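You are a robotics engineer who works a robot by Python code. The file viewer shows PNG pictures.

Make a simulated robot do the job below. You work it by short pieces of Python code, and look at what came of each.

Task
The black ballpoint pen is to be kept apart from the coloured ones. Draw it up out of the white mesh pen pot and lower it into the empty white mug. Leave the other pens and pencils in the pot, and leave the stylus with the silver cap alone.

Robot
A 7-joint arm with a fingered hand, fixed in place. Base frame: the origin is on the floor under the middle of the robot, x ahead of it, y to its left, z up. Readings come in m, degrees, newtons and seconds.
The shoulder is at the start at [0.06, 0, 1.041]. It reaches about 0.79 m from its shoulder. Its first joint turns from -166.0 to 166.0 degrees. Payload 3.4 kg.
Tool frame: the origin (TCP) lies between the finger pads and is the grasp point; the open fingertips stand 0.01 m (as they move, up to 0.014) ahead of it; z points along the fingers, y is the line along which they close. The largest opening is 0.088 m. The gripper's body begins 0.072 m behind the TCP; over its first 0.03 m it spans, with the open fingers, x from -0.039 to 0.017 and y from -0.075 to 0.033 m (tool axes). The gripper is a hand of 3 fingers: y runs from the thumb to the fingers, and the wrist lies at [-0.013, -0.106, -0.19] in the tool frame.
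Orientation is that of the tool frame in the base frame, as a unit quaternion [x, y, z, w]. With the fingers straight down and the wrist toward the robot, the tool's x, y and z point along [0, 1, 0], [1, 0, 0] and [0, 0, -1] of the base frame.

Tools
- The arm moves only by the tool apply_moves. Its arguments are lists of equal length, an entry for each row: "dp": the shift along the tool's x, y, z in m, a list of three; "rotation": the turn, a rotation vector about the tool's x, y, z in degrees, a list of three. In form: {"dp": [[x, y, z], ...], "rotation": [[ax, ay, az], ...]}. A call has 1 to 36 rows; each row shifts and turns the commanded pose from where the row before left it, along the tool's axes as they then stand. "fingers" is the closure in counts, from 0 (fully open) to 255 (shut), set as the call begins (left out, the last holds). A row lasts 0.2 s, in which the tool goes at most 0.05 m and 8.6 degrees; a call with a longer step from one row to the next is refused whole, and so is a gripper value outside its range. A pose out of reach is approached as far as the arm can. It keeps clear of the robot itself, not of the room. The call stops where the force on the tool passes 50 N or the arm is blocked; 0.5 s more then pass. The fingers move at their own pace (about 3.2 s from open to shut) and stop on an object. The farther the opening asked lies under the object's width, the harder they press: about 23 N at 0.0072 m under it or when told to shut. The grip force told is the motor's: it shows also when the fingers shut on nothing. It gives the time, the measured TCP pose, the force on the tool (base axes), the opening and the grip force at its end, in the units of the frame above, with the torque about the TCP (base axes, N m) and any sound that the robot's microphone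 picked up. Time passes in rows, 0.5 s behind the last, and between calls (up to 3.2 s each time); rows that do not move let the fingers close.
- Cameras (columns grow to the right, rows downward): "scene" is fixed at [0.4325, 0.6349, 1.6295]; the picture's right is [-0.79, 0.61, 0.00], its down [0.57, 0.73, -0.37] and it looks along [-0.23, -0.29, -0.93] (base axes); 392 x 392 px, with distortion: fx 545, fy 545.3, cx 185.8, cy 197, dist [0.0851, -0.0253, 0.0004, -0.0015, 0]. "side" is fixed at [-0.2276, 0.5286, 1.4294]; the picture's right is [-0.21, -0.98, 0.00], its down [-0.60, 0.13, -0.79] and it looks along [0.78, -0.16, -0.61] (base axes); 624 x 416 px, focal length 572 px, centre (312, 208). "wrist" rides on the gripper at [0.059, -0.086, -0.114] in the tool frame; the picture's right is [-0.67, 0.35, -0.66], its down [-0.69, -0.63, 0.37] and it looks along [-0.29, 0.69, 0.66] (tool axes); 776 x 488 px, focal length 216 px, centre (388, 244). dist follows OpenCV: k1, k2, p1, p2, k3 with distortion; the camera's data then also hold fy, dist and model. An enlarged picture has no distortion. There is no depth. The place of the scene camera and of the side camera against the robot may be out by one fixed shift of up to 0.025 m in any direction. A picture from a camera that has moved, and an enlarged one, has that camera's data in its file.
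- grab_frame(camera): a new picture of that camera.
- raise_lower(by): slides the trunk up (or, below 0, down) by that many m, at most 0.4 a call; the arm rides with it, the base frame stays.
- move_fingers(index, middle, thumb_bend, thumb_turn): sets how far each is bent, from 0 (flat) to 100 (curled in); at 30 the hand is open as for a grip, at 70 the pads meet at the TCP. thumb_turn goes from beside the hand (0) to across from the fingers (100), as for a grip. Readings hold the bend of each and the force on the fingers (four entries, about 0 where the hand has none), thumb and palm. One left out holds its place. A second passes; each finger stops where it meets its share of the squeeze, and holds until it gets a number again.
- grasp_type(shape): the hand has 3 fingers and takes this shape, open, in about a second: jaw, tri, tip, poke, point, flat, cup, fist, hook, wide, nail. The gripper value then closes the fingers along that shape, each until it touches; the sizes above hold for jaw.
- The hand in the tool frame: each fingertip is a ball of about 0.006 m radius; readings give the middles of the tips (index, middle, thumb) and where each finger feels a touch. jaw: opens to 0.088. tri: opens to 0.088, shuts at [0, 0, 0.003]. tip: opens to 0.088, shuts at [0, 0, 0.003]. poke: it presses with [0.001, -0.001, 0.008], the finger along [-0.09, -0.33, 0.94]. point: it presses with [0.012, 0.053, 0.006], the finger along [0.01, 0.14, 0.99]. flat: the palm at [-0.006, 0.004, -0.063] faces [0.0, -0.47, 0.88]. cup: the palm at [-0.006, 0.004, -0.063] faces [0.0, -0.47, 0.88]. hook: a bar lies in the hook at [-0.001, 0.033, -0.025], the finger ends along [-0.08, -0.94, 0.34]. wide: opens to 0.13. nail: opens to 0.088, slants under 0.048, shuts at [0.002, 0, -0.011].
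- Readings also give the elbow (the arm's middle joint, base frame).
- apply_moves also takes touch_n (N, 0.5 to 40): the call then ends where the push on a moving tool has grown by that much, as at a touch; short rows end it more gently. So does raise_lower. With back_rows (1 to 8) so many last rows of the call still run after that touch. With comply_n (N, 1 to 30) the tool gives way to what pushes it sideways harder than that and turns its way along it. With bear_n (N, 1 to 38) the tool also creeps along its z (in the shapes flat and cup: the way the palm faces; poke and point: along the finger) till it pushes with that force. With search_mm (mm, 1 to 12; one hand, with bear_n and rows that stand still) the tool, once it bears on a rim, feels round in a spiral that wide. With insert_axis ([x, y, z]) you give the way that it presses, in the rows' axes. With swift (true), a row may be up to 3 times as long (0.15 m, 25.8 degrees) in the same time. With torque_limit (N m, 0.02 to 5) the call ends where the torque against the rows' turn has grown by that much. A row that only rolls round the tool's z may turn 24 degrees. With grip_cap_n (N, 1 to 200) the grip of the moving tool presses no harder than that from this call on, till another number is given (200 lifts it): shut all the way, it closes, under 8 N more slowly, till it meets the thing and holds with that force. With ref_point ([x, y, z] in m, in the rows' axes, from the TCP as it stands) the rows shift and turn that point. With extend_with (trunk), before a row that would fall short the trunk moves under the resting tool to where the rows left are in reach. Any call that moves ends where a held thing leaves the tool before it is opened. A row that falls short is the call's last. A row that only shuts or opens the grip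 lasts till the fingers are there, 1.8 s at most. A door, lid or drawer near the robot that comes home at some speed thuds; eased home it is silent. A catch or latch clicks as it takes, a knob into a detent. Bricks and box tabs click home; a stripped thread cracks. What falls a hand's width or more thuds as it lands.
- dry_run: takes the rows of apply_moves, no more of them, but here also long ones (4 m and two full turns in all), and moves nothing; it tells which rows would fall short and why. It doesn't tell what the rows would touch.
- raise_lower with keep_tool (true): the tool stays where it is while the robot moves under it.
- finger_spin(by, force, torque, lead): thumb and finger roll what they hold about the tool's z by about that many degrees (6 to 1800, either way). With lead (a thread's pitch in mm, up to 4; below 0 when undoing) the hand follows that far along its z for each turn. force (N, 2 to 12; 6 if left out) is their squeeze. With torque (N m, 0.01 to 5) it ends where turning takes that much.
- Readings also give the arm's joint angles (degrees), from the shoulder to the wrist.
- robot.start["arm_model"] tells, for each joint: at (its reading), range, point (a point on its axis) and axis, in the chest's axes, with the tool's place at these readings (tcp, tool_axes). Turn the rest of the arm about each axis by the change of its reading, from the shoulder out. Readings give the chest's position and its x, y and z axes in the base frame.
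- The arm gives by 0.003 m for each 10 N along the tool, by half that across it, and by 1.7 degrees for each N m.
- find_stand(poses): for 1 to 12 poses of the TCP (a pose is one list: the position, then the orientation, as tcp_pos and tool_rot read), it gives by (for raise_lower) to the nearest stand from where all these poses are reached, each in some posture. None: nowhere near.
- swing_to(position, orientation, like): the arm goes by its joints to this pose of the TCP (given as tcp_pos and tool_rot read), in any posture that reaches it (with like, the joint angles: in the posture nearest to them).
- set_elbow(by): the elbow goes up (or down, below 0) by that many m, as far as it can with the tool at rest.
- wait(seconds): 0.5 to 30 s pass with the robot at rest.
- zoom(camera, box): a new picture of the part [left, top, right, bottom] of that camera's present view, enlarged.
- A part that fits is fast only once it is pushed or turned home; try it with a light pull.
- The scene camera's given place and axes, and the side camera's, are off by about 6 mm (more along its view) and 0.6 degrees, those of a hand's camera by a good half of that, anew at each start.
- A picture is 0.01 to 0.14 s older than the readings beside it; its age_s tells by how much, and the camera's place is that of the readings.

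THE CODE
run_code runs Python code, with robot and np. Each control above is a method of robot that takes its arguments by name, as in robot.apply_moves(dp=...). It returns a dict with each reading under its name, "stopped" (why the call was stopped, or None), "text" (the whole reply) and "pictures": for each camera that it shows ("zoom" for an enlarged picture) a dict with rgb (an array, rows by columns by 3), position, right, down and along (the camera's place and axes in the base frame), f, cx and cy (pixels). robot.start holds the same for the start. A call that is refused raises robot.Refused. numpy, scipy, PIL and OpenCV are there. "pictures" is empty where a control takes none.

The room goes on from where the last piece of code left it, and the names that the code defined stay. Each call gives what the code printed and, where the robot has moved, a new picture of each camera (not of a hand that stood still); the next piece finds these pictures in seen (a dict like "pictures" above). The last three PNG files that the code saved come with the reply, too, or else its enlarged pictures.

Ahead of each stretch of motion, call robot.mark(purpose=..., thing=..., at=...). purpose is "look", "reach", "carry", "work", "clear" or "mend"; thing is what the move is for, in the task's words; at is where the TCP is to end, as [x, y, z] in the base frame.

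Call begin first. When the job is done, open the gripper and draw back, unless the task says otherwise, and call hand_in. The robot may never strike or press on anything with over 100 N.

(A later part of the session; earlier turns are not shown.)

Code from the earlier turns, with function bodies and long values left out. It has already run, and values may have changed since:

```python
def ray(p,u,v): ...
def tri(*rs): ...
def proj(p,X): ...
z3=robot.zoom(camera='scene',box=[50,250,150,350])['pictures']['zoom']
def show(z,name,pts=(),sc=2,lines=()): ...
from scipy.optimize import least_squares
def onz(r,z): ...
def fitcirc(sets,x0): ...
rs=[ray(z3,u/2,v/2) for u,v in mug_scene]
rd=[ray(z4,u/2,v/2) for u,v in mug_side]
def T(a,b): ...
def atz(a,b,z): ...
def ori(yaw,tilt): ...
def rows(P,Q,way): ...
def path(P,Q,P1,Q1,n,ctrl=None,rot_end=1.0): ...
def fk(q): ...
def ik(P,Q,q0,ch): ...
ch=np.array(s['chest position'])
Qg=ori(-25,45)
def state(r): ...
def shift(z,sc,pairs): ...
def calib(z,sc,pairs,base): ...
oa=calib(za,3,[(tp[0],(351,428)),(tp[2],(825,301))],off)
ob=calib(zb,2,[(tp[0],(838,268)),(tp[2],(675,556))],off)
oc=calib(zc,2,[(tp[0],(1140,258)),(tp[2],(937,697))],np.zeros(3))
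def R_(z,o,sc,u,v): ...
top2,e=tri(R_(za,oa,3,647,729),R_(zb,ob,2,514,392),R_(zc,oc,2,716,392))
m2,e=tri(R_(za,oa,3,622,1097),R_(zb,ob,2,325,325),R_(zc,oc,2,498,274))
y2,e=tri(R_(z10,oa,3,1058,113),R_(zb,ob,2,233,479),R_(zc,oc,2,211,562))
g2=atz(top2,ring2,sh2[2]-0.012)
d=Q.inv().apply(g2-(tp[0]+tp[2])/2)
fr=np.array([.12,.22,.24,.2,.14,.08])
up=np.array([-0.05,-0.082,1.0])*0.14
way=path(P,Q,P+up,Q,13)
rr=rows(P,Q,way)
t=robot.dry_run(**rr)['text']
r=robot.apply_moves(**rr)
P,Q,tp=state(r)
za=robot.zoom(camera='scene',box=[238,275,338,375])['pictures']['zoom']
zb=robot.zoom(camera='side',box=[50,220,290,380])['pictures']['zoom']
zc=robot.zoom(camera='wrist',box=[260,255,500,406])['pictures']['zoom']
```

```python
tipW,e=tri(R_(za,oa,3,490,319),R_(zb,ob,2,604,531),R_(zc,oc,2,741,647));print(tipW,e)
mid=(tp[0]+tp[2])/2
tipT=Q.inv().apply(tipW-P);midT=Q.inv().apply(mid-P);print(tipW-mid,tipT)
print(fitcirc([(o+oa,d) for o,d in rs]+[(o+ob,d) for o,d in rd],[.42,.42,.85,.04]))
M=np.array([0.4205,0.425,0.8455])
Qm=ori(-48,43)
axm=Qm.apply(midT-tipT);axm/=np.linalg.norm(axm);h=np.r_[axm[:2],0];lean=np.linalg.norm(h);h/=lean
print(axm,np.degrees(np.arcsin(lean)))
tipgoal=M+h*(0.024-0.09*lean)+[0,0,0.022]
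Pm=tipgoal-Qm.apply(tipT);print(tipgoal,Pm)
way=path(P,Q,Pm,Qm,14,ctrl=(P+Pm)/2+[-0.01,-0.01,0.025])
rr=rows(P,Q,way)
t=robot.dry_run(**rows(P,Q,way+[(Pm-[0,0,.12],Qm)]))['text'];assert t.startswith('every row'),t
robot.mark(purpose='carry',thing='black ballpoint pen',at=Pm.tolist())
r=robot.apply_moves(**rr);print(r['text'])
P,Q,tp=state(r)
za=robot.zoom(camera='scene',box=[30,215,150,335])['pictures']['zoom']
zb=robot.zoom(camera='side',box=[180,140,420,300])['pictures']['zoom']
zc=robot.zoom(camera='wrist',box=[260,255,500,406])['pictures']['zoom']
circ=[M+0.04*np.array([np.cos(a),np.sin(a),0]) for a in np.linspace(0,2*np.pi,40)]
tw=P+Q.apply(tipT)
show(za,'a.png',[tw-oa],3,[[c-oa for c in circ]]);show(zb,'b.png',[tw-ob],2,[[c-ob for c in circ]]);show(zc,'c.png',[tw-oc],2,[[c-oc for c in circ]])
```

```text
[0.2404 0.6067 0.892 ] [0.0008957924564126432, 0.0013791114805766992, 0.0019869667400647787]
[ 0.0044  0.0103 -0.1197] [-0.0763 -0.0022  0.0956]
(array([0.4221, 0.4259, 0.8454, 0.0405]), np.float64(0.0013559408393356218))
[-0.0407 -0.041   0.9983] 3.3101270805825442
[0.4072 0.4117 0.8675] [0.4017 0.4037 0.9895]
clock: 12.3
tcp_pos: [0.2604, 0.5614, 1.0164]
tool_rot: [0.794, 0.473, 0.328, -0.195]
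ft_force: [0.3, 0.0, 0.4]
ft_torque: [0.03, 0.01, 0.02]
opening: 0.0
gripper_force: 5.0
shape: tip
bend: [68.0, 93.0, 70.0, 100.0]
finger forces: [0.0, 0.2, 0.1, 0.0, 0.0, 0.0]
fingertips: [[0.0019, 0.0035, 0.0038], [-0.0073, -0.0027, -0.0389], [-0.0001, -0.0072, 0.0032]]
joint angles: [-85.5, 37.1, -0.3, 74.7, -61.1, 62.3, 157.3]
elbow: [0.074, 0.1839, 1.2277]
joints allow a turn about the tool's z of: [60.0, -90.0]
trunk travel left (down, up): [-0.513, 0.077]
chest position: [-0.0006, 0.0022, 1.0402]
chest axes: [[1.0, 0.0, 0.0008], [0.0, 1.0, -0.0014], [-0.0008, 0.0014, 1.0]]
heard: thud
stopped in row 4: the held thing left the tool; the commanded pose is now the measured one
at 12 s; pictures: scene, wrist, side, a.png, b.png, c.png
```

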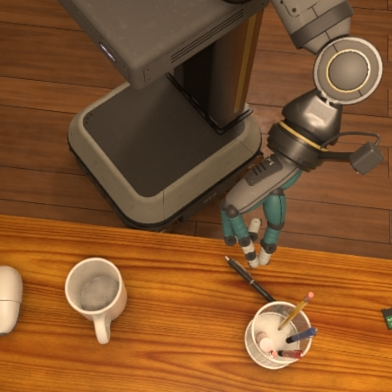

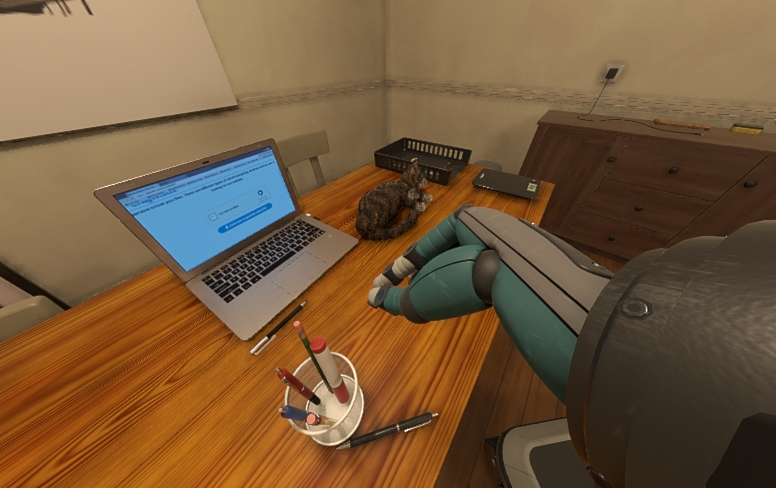

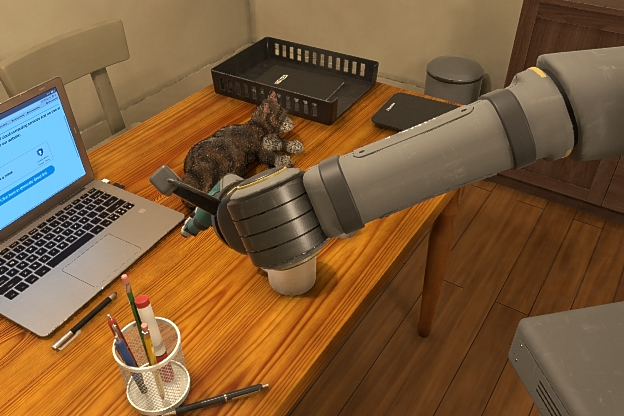

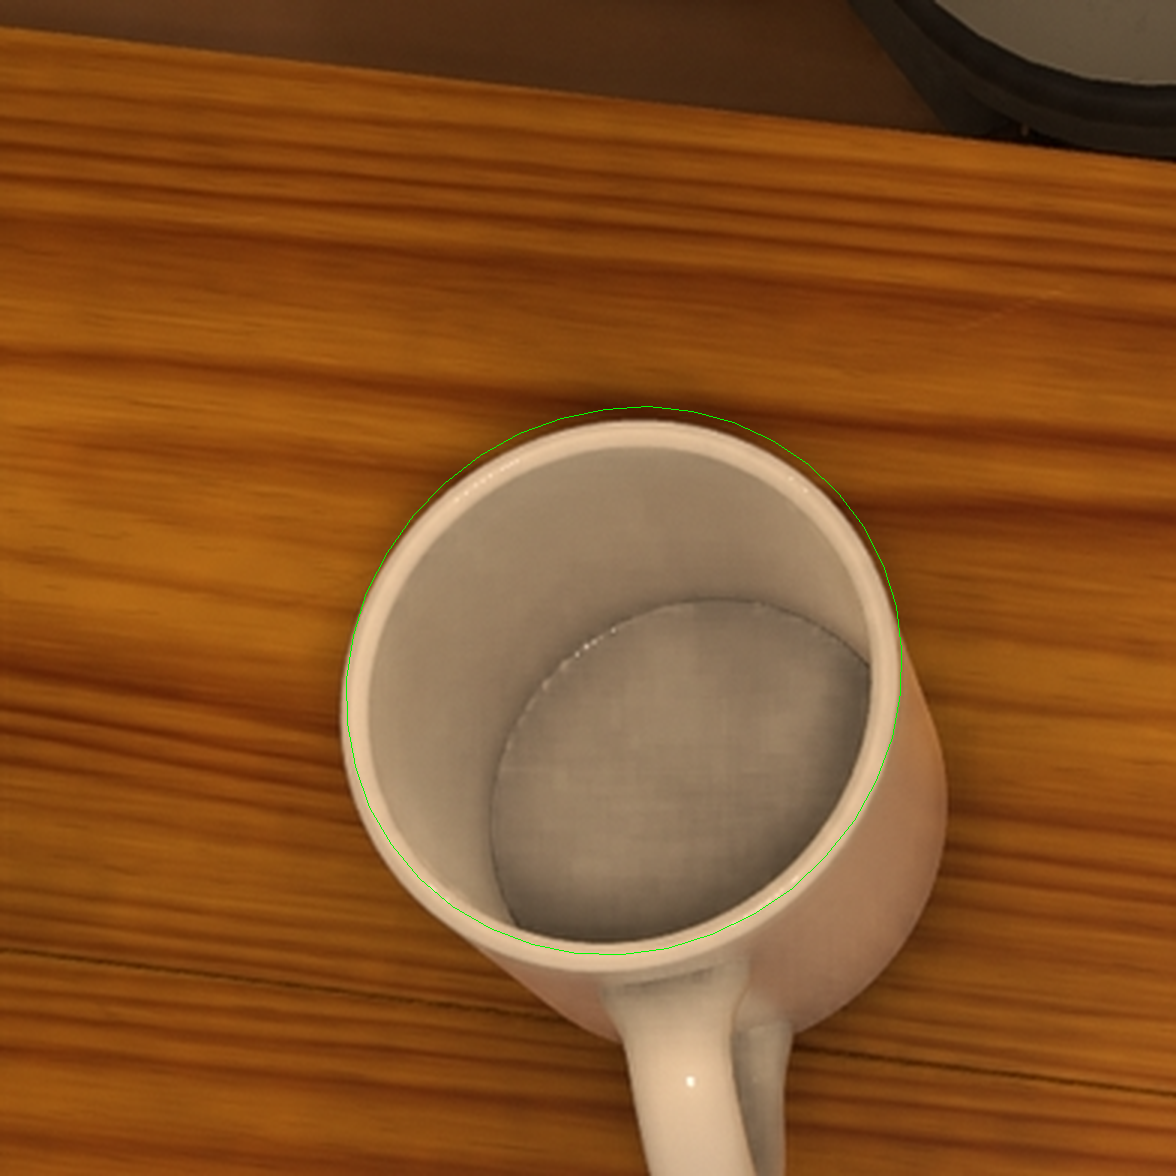

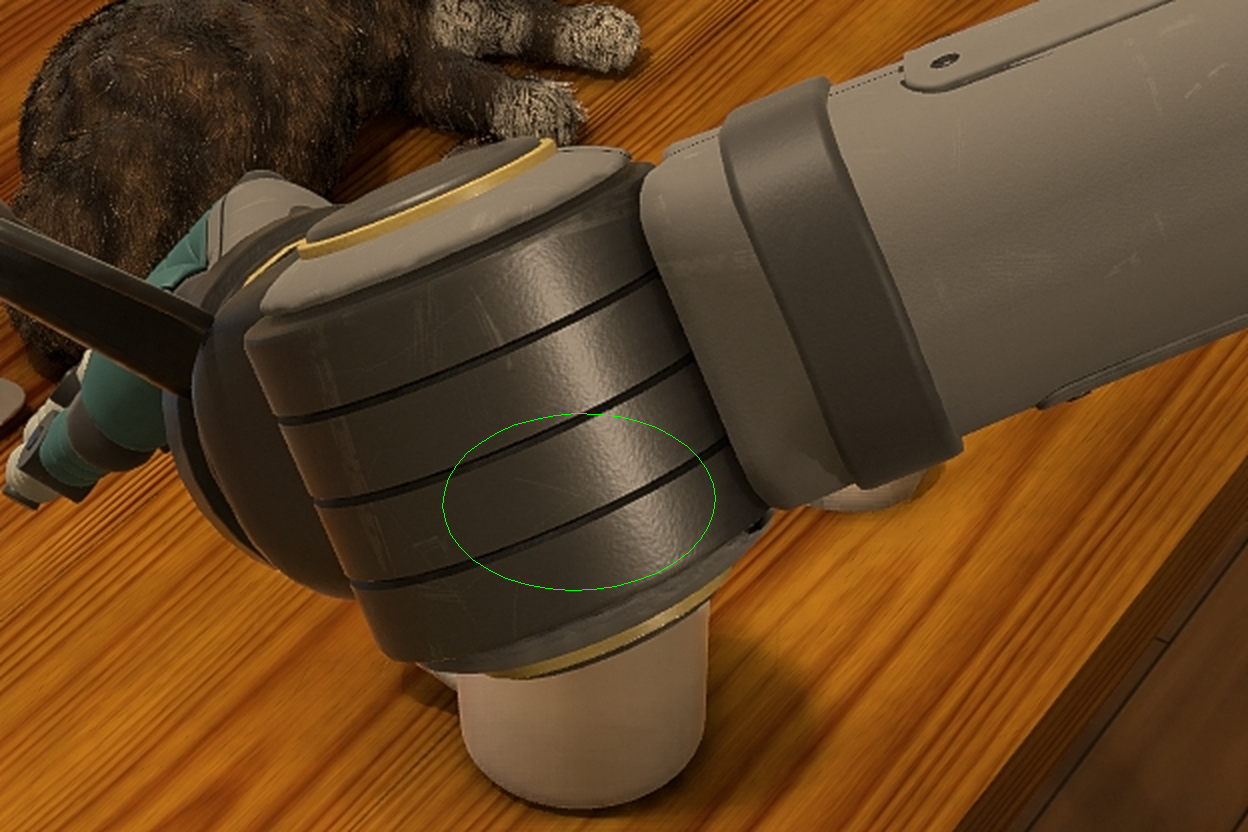

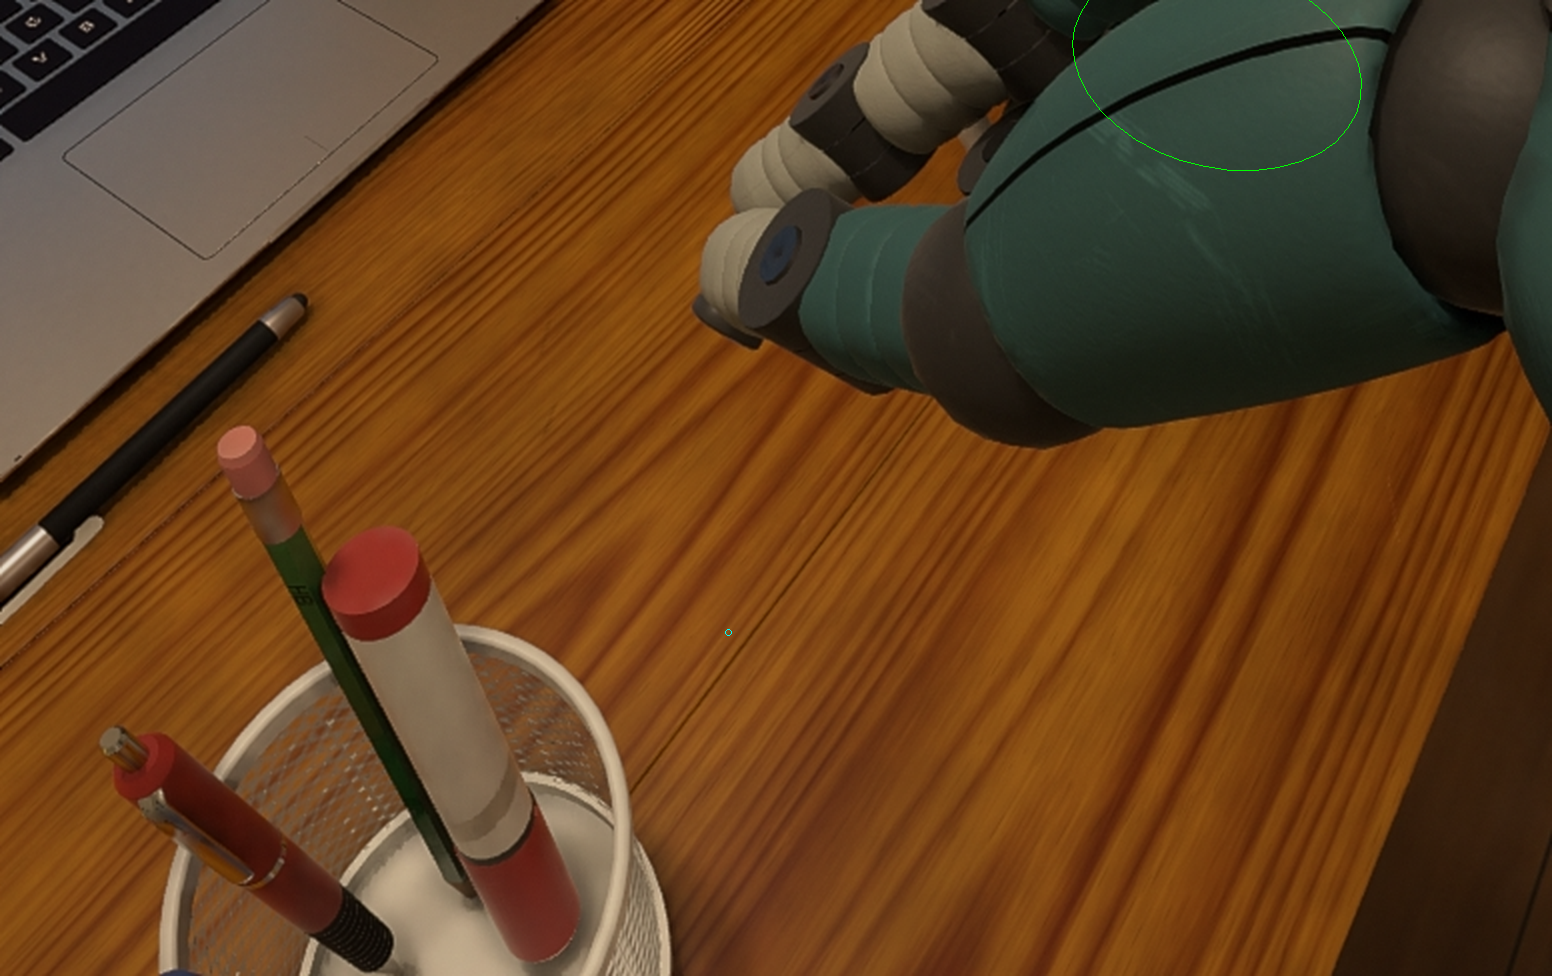

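```python
fa=robot.zoom(camera='scene',box=[205,230,325,350]);za=fa['pictures']['zoom'];print(fa['text'])
zb=robot.zoom(camera='side',box=[110,290,299,416])['pictures']['zoom']
zc=robot.zoom(camera='wrist',box=[280,360,470,480])['pictures']['zoom']
show(za,'a.png',[],3);show(zb,'b.png',[],2);show(zc,'c.png',[],2)
```

```text
3.28 times; it has an f, cx and cy of its own
at 12 s; pictures: a.png, b.png, c.png
```

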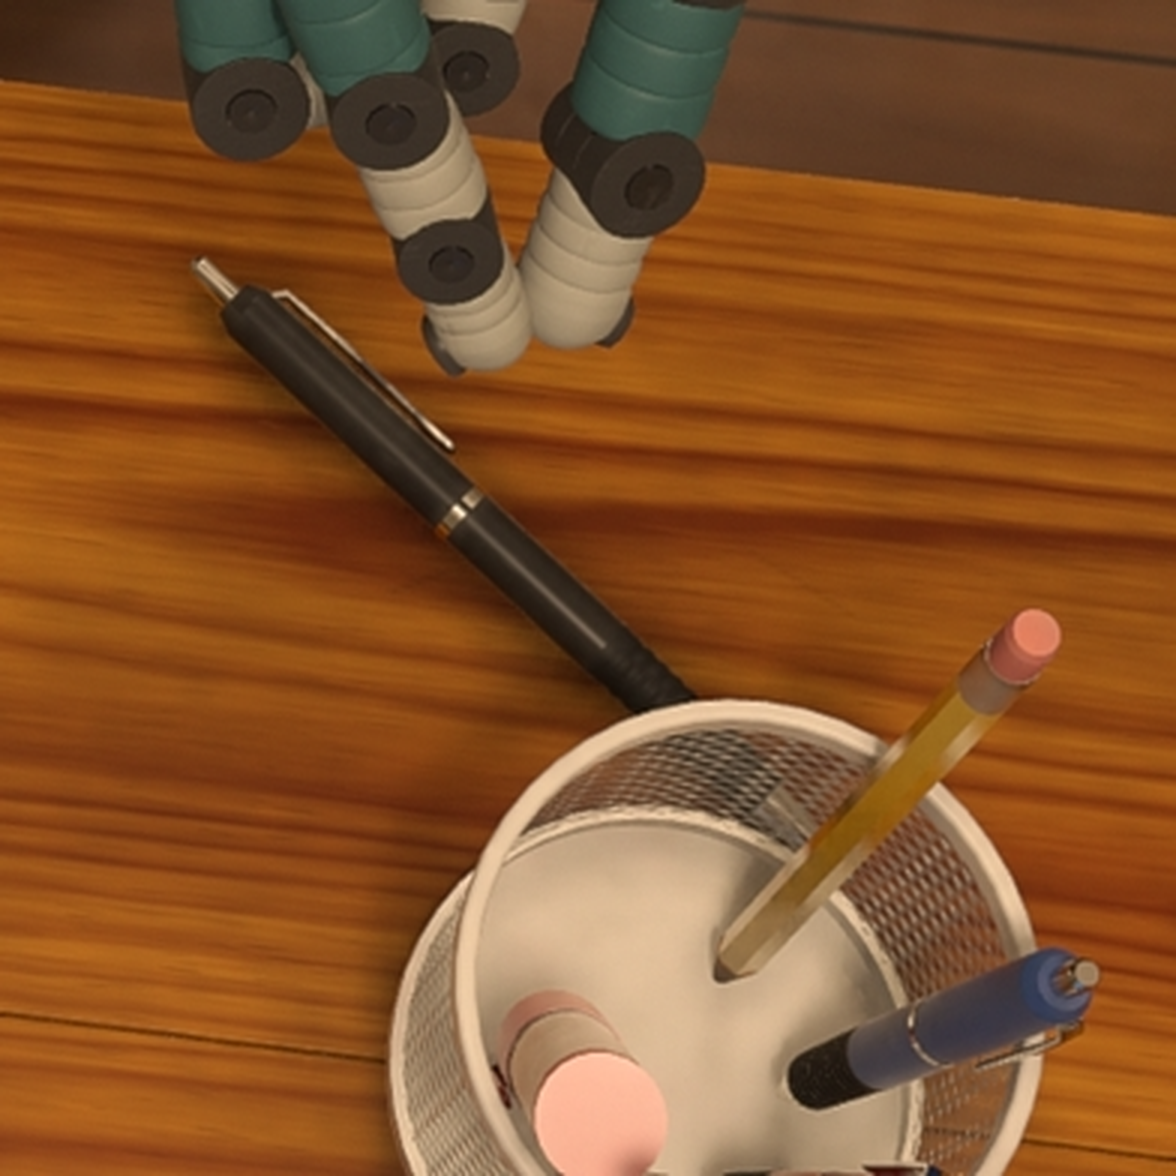

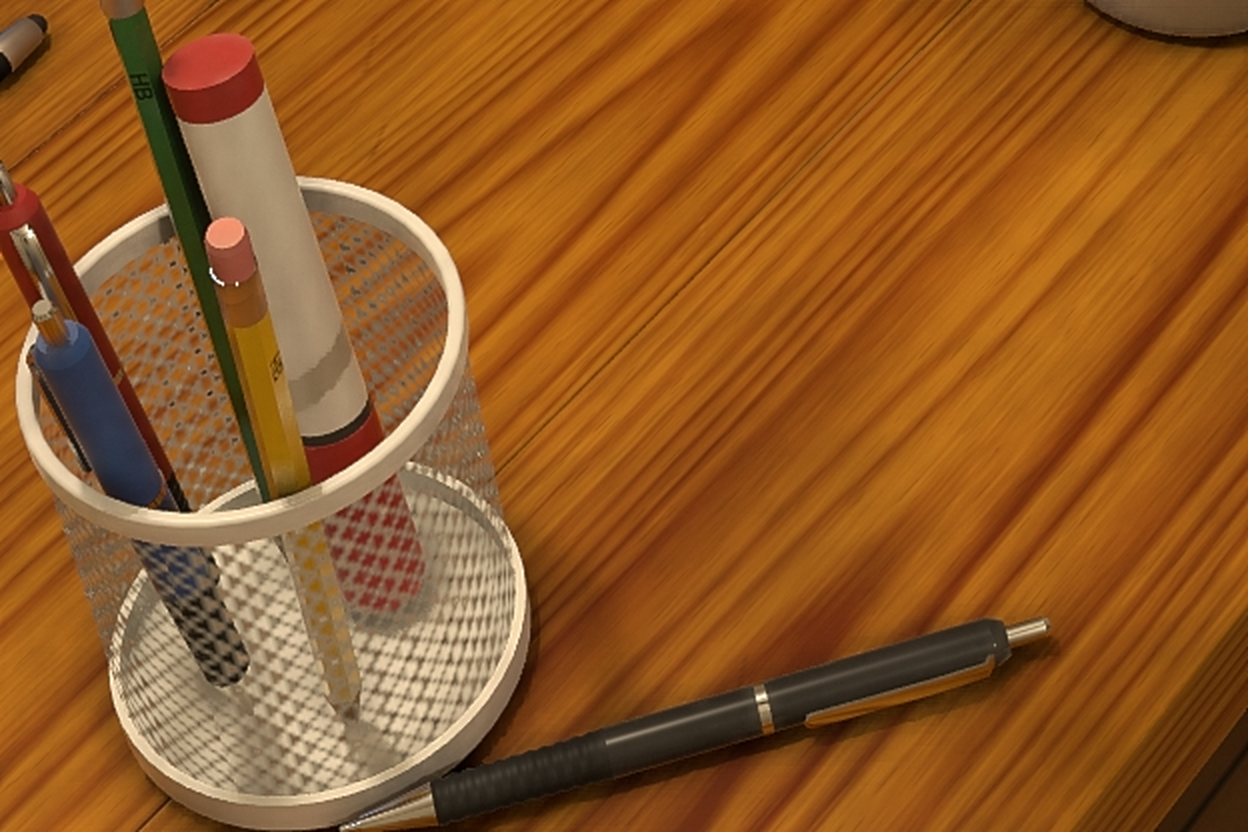

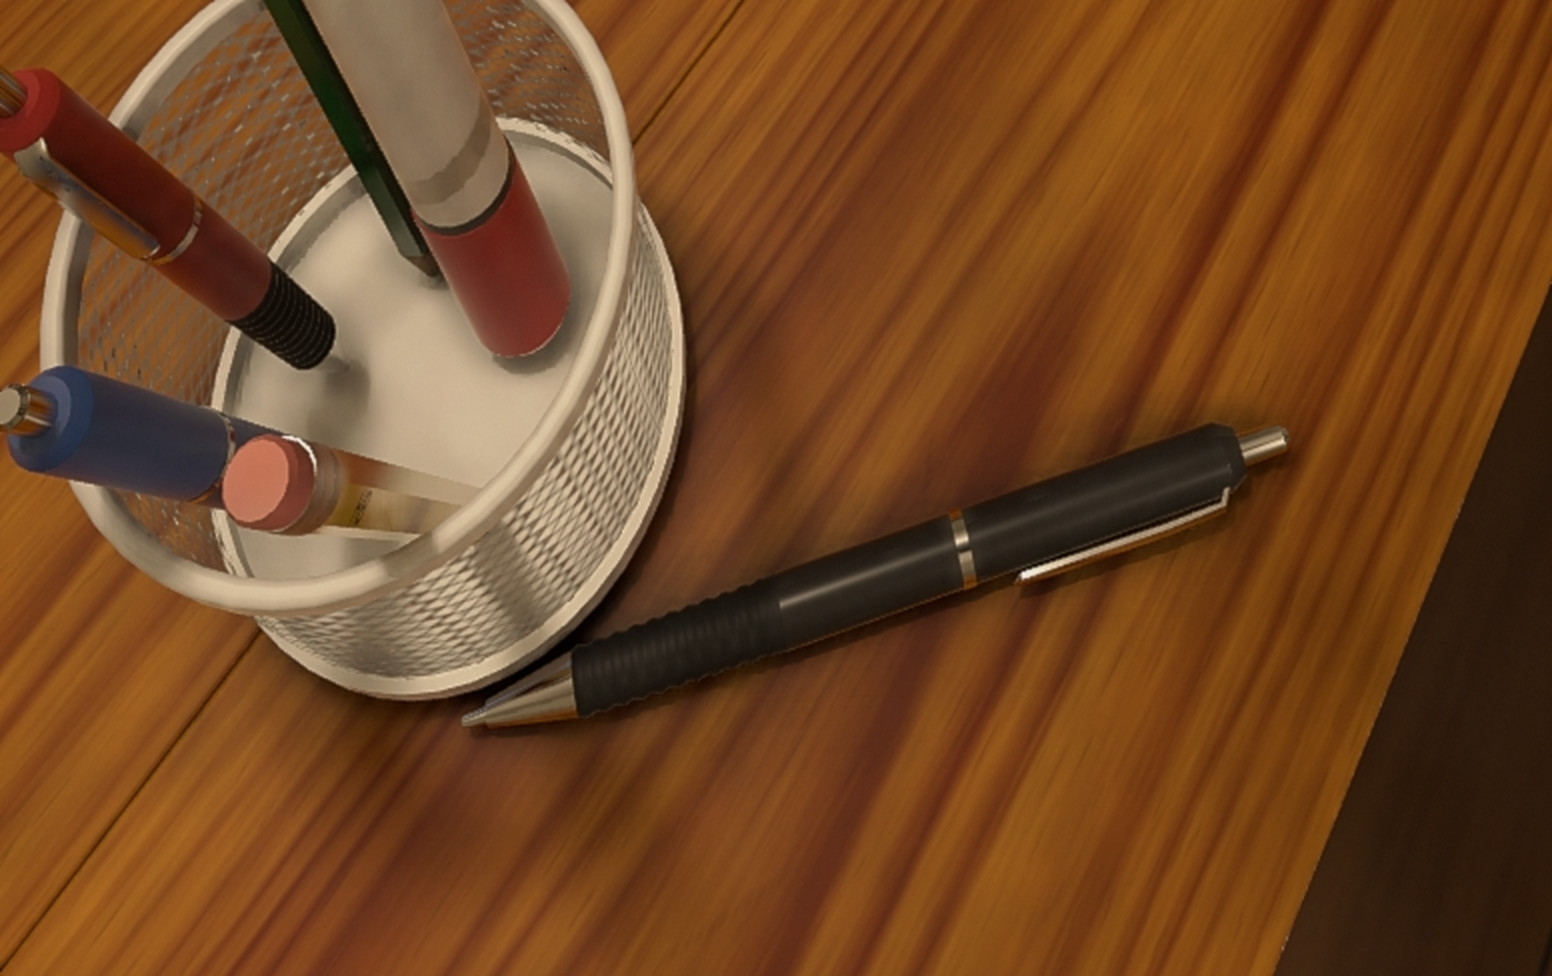

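```python
Ltop,e=tri(R_(za,oa,3,198,262),R_(zb,ob,2,1049,626),R_(zc,oc,2,1288,438));print(Ltop,e)
Lring,e=tri(R_(za,oa,3,459,513),R_(zb,ob,2,763,709),R_(zc,oc,2,961,549));print(Lring,e)
Ltip,e=tri(R_(za,oa,3,812,848),R_(zb,ob,2,340,829),R_(zc,oc,2,461,722));print(Ltip,e,np.linalg.norm(Ltip-Ltop))
u=Ltip-Ltop;u[2]=0;u/=np.linalg.norm(u);yawp=np.degrees(np.arctan2(-u[0],u[1]));print(u,yawp)
print('edge',onz(R_(za,oa,3,0,82),.748),onz(R_(za,oa,3,1176,216),.748))
M=np.array([0.4218,0.4262,0.8454])
fl=[(237,380),(255,300),(320,238),(420,205),(500,228),(538,258),(250,455)]
for zz in (.75,.755,.76,.765):
    Pp=np.array([onz(R_(z3,oa,2,a,b),zz)[:2] for a,b in fl]);q=least_squares(lambda x:np.linalg.norm(Pp-x[:2],axis=1)-x[2],[.42,.42,.035]);print(zz,q.x)
Pp=np.array([onz((o+oa,d),M[2])[:2] for o,d in rs]);print('rim',least_squares(lambda x:np.linalg.norm(Pp-x[:2],axis=1)-x[2],[.42,.42,.035]).x)
G=Ltop+u*0.031;print(G)
Qp=ori(yawp,0)
for a in (-45,-35,-25):
    Qm=ori(a+90,-75)
    w=path(P,Q,G+[0,0,.03],Qp,10)+[(G,Qp),(G+[0,0,.08],Qp)]+path(G+[0,0,.08],Qp,M+[0.025,-0.01,.14],Qm,14)+[(M+[.025,-.01,.02],Qm)]
    print(a,Qm.as_matrix().T.round(2).tolist(),robot.dry_run(**rows(P,Q,w))['text'].split('\n')[0])
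    q=np.array(r['joint angles'])
    for p,qq in w: q=ik(p,qq,q,ch)
    print(q.round(0),[(x+ch).round(3) for x in fk(q)[2][3:]])
```

```text
[0.2265 0.4924 0.7558] [0.0014230654071472775, 0.0009905880888381308, 0.0020199740843972105]
[0.2196 0.551  0.7555] [0.0015485340728150568, 0.0008499457199032222, 0.0017967236285321212]
[0.2096 0.6307 0.7576] [0.0060873356287755925, 0.0030519360281744483, 0.003164300140122183] 0.13932170102370575
[-0.1211  0.9926  0.    ] 6.954612493384359
edge [0.2326 0.4458 0.748 ] [0.0921 0.5838 0.748 ]
0.75 [0.4221 0.4239 0.0345]
0.755 [0.4221 0.4252 0.0343]
0.76 [0.4221 0.4264 0.0341]
0.765 [0.4222 0.4277 0.0339]
rim [0.4221 0.4265 0.0402]
[0.2227 0.5232 0.7558]
-45 [[-0.18, 0.18, -0.97], [0.71, 0.71, 0.0], [0.68, -0.68, -0.26]] every row is in reach
[-72.  67.  -5.  66. -87.  69.  50.] [array([0.143, 0.238, 1.112]), array([0.18 , 0.327, 1.07 ]), array([0.245, 0.469, 0.927]), array([0.313, 0.46 , 0.912])]
-35 [[-0.21, 0.15, -0.97], [0.57, 0.82, -0.0], [0.79, -0.55, -0.26]] every row is in reach
[-72.  60.  -7.  80. -98.  61.  60.] [array([0.138, 0.229, 1.141]), array([0.175, 0.312, 1.088]), array([0.239, 0.433, 0.927]), array([0.307, 0.436, 0.912])]
-25 [[-0.23, 0.11, -0.97], [0.42, 0.91, -0.0], [0.88, -0.41, -0.26]] every row is in reach
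[ -72.   55.   -8.   91. -112.   56.   70.] [array([0.136, 0.219, 1.163]), array([0.175, 0.294, 1.1  ]), array([0.239, 0.396, 0.927]), array([0.306, 0.412, 0.912])]
at 12 s; pictures: scene, wrist, side
```

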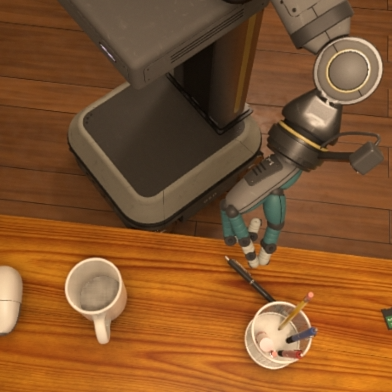

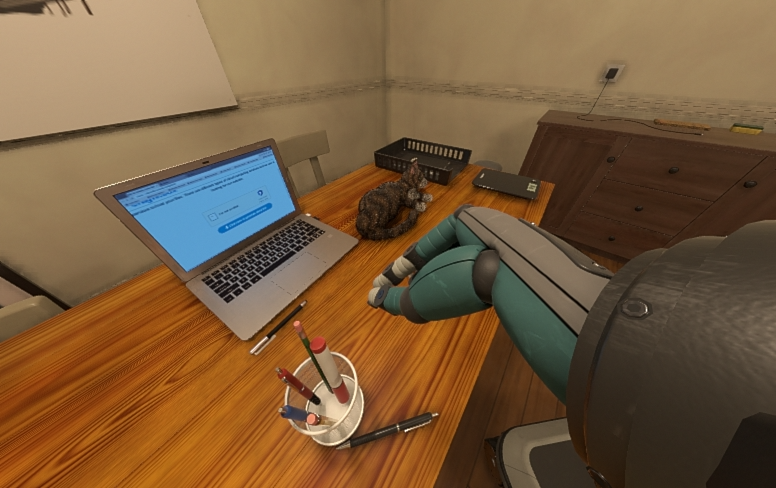

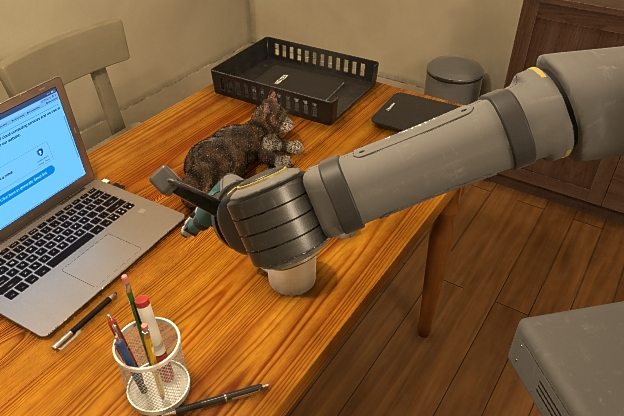

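```python
G=Ltop+u*0.034
Qp=ori(6.8,0)
pre=G+[0,0,0.026]
way=path(P,Q,pre,Qp,13,ctrl=G+[0,0,0.16],rot_end=0.9)
rr=rows(P,Q,way)
t=robot.dry_run(**rr)['text'];assert t.startswith('every row'),t
robot.mark(purpose='mend',thing='black ballpoint pen',at=G.tolist())
r=robot.grasp_type(shape='nail');print(r['fingertips'])
r=robot.apply_moves(**rr,fingers=182,grip_cap_n=200);print(r['text']);print(pre)
P,Q,tp=state(r)
za=robot.zoom(camera='scene',box=[200,225,280,305])['pictures']['zoom']
zb=robot.zoom(camera='side',box=[170,326,305,416])['pictures']['zoom']
zc=robot.zoom(camera='wrist',box=[290,245,480,365])['pictures']['zoom']
show(za,'a.png',[x-oa for x in tp+[Ltop,G,Lring]],3);show(zb,'b.png',[x-ob for x in tp+[Ltop,G,Lring]],2);show(zc,'c.png',[x-oc for x in tp+[Ltop,G,Lring]],2)
```

```text
[[0.0002, 0.048, 0.0017], [-0.0073, -0.0027, -0.0389], [0.0002, -0.046, 0.0024]]
clock: 16.3
tcp_pos: [0.2204, 0.5255, 0.7828]
tool_rot: [0.663, 0.748, -0.001, 0.0]
ft_force: [0.1, 0.3, -0.3]
ft_torque: [-0.01, -0.02, -0.03]
opening: 0.0254
gripper_force: 0.0
shape: nail
bend: [70.0, 93.0, 50.0, 100.0]
finger forces: [0.0, 0.0, 0.1, 0.0, 0.0, 0.0]
fingertips: [[0.0008, 0.0191, -0.0096], [-0.0071, -0.003, -0.0399], [0.0007, -0.0191, -0.0117]]
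joint angles: [-78.2, 59.4, 8.3, 70.4, -55.8, 54.9, 110.6]
elbow: [0.1089, 0.2375, 1.1434]
joints allow a turn about the tool's z of: [30.0, -70.0]
trunk travel left (down, up): [-0.513, 0.077]
chest position: [-0.0006, 0.0024, 1.0402]
chest axes: [[1.0, 0.0, 0.0007], [0.0, 1.0, -0.0016], [-0.0007, 0.0016, 1.0]]
[0.2224 0.5262 0.7818]
at 16 s; pictures: scene, wrist, side, a.png, b.png, c.png
```

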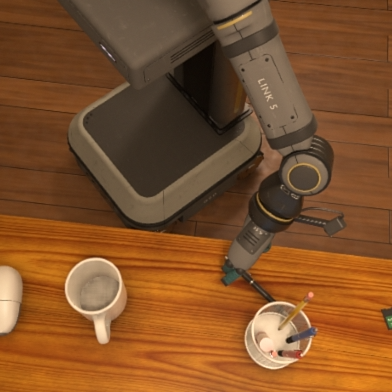

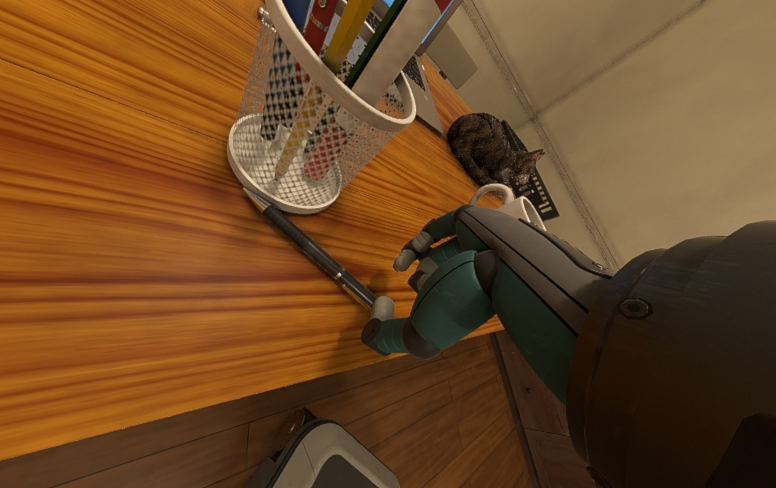

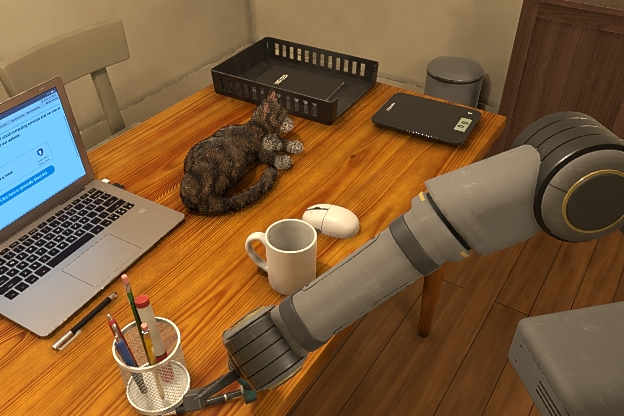

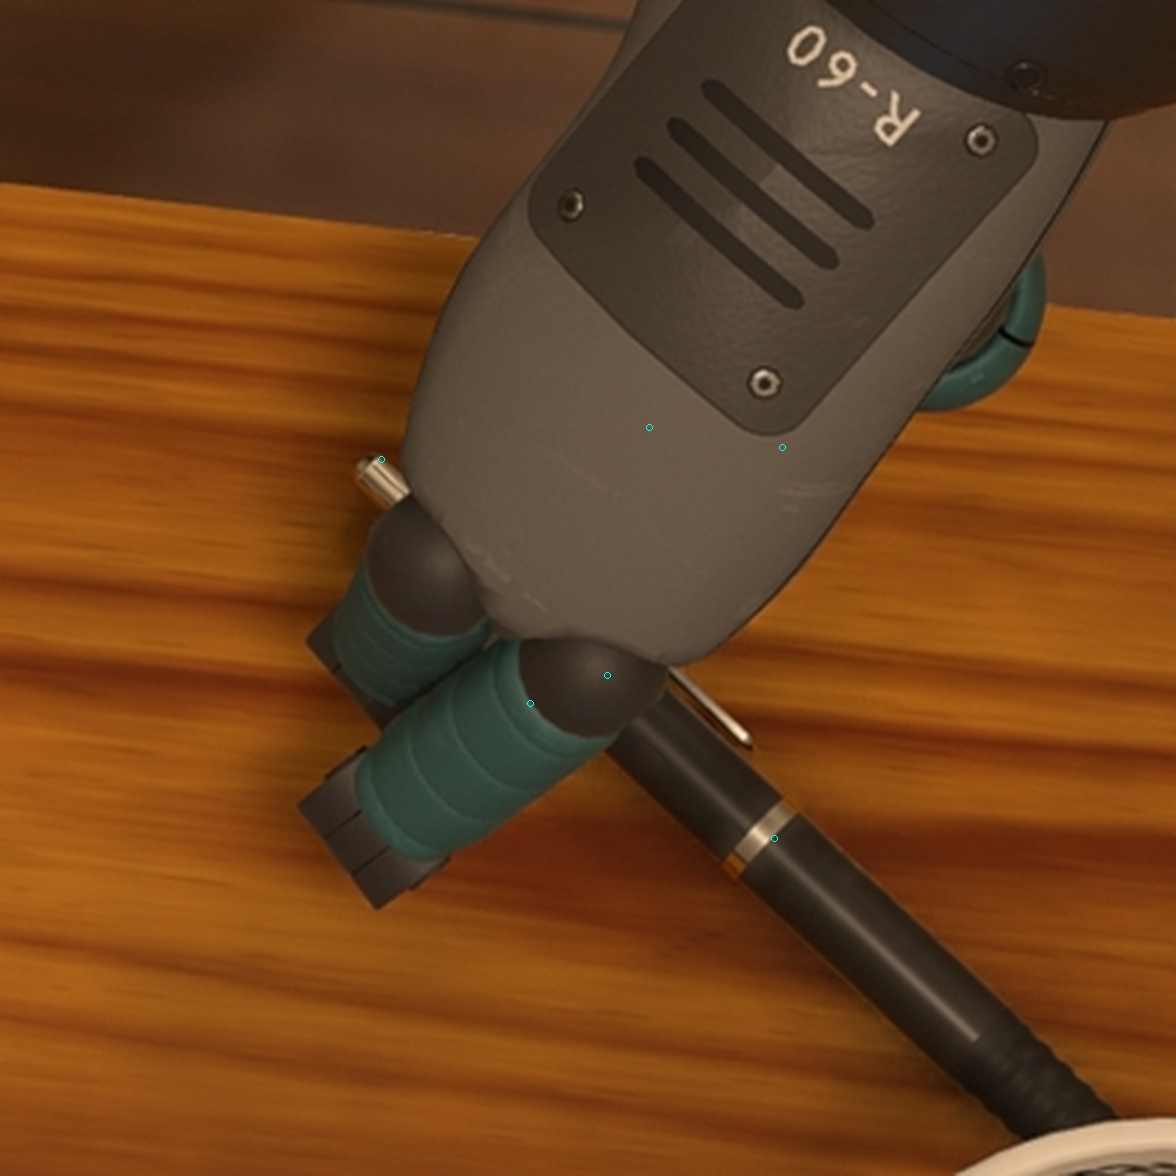

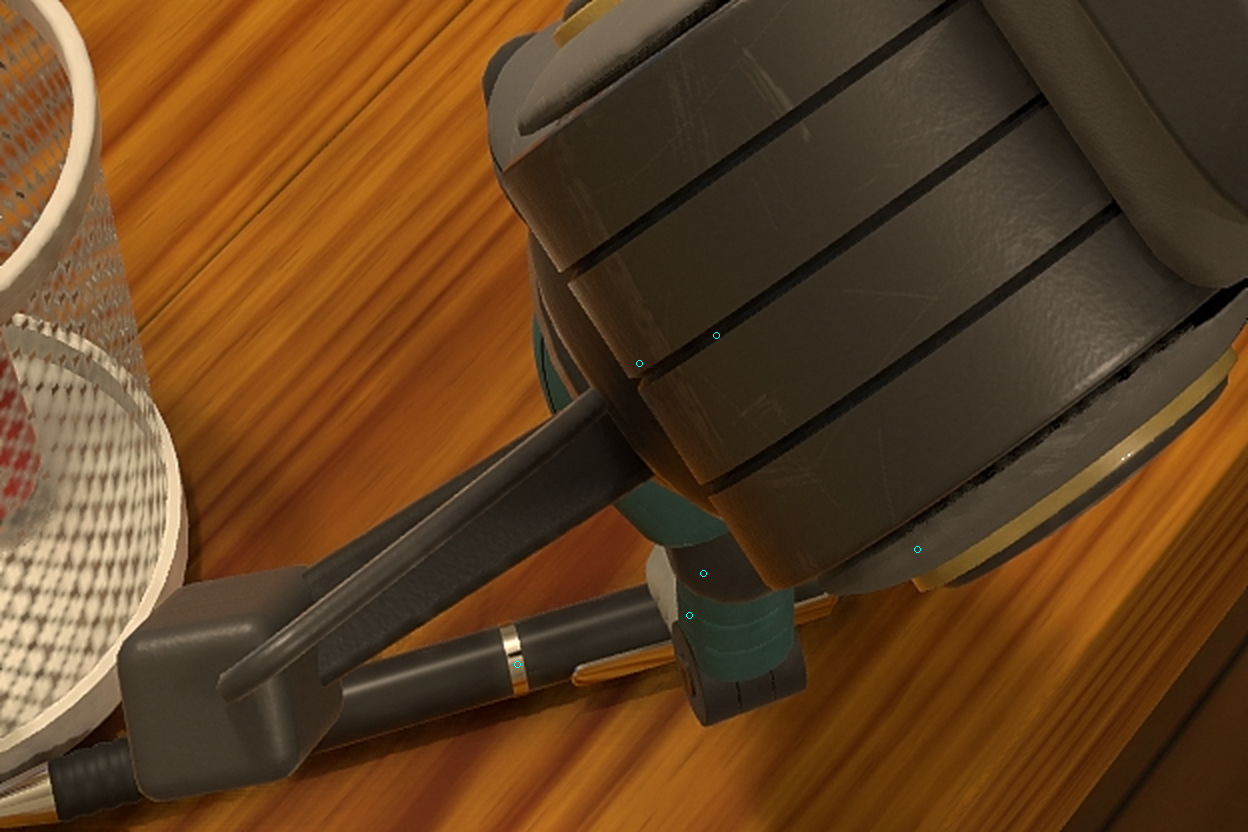

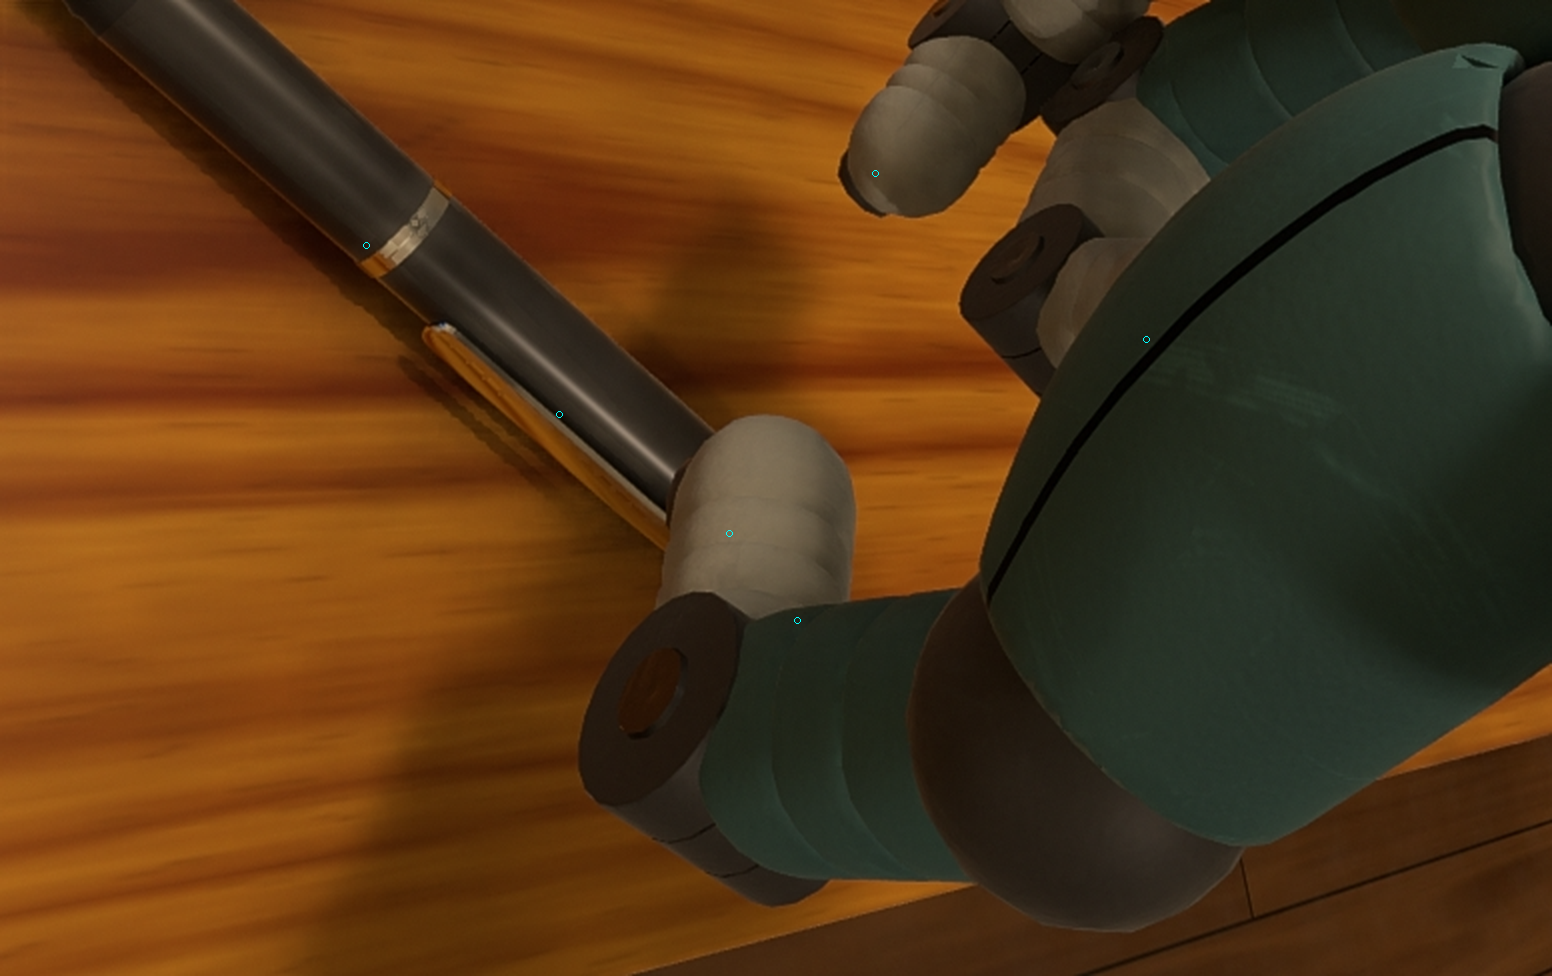

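```python
ocT=Qg.inv().apply(oc);ocw=Q.apply(ocT);print(ocT,ocw)
for X in (tp[0],tp[2]): print(proj(zc,X-ocw)*2)
ring3,e=tri(R_(za,oa,3,762,838),R_(zb,ob,2,514,660),R_(zc,ocw,2,405,228));print(ring3,e,Lring)
clip3,e=tri(R_(za,oa,3,750,745),R_(zb,ob,2,574,676),R_(zc,ocw,2,432,329));print(clip3,e,clip3-ring3)
G=ring3-u*0.026
print(G,Q.inv().apply(G-(tp[0]+tp[2])/2))
show(zc,'c.png',[x-ocw for x in tp+[Ltop,G,ring3]],2)
```

```text
[0.0041 0.0017 0.001 ] [ 0.0012  0.0043 -0.001 ]
[920.6692 164.1569]
[784.6239 523.9038]
[0.2205 0.5511 0.7551] [0.001019120689473836, 0.0004099505539928555, 0.0006719556507419435] [0.2196 0.551  0.7555]
[0.2152 0.5429 0.756 ] [0.0013287423396122718, 0.0006115673878712896, 0.0009990619912789316] [-0.0053 -0.0082  0.0009]
[0.2236 0.5253 0.7551] [-0.0013  0.0032  0.0383]
at 16 s; pictures: c.png
```

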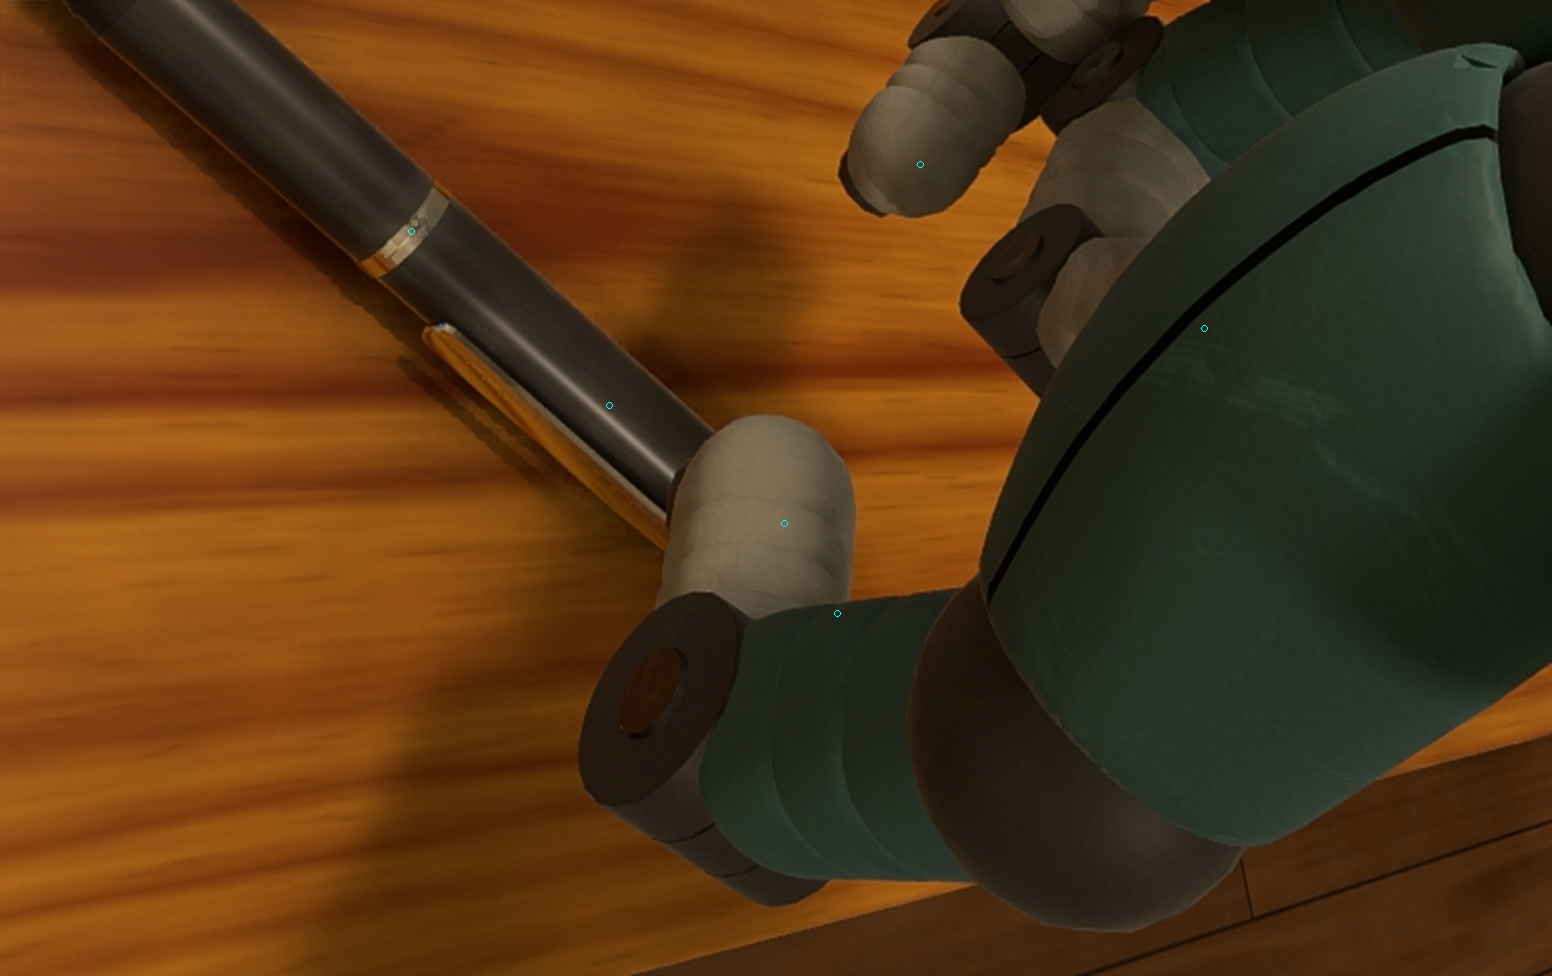

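```python
d=np.array([-0.0008,0.0026,0.032])
fr=np.array([.18,.28,.26,.18,.10]);fl_=np.array([.4,.4,.2,0,0])
rr=dict(dp=[[d[0]*a,d[1]*a,d[2]*f] for f,a in zip(fr,fl_)],rotation=[[0,0,0]]*5)
robot.mark(purpose='mend',thing='black ballpoint pen',at=(P+Q.apply(d+[0,0,.004])).tolist())
r=robot.apply_moves(**rr);print(r['tcp_pos'],r['ft_force'],r['finger forces'],r['stopped'])
Z=lambda n:dict(dp=[[0,0,0]]*n,rotation=[[0,0,0]]*n)
r=robot.apply_moves(**Z(4),bear_n=3);print(r['text'])
P,Q,tp=state(r);print(Q.inv().apply(G-(tp[0]+tp[2])/2))
if r['ft_force'][2]>1.5 and abs(Q.inv().apply(G-(tp[0]+tp[2])/2)[2])<0.005:
    r=robot.apply_moves(**Z(6),bear_n=3,fingers=255,grip_cap_n=5);print(r['text'])
P,Q,tp=state(r);ocw=Q.apply(ocT)
zc=robot.zoom(camera='wrist',box=[320,225,460,313])['pictures']['zoom']
zb=robot.zoom(camera='side',box=[190,346,294,416])['pictures']['zoom']
show(zb,'b.png',[x-ob for x in tp+[G]],2);show(zc,'c.png',[x-ocw for x in tp+[G,ring3]],2)
```

```text
[0.225, 0.5232, 0.7496] [0.5, -0.1, 0.3] [0.0, 0.0, 0.0, 0.0, 0.1, 0.1] None
clock: 18.8
tcp_pos: [0.2249, 0.5234, 0.7456]
tool_rot: [0.663, 0.748, -0.001, 0.0]
ft_force: [0.4, -0.6, 0.6]
mean force: [0.05, -0.33, 0.5]
ft_torque: [0.04, -0.04, 0.01]
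opening: 0.0254
gripper_force: 0.0
shape: nail
bend: [70.0, 93.0, 50.0, 100.0]
finger forces: [1.0, 0.0, 0.1, 0.0, 0.0, 0.0]
fingertips: [[0.0008, 0.0191, -0.0096], [-0.0071, -0.003, -0.0399], [0.0007, -0.0191, -0.0117]]
touch: [[0.0039, 0.0158, -0.0034], -, -]
joint angles: [-78.6, 64.5, 6.8, 68.5, -56.9, 52.1, 112.9]
elbow: [0.1047, 0.2437, 1.1232]
joints allow a turn about the tool's z of: [30.0, -150.0]
trunk travel left (down, up): [-0.513, 0.077]
chest position: [-0.0006, 0.0023, 1.0402]
chest axes: [[1.0, 0.0, 0.0007], [0.0, 1.0, -0.0015], [-0.0007, 0.0015, 1.0]]
[ 0.0012 -0.001   0.0011]
at 19 s; pictures: scene, wrist, side, b.png, c.png
```

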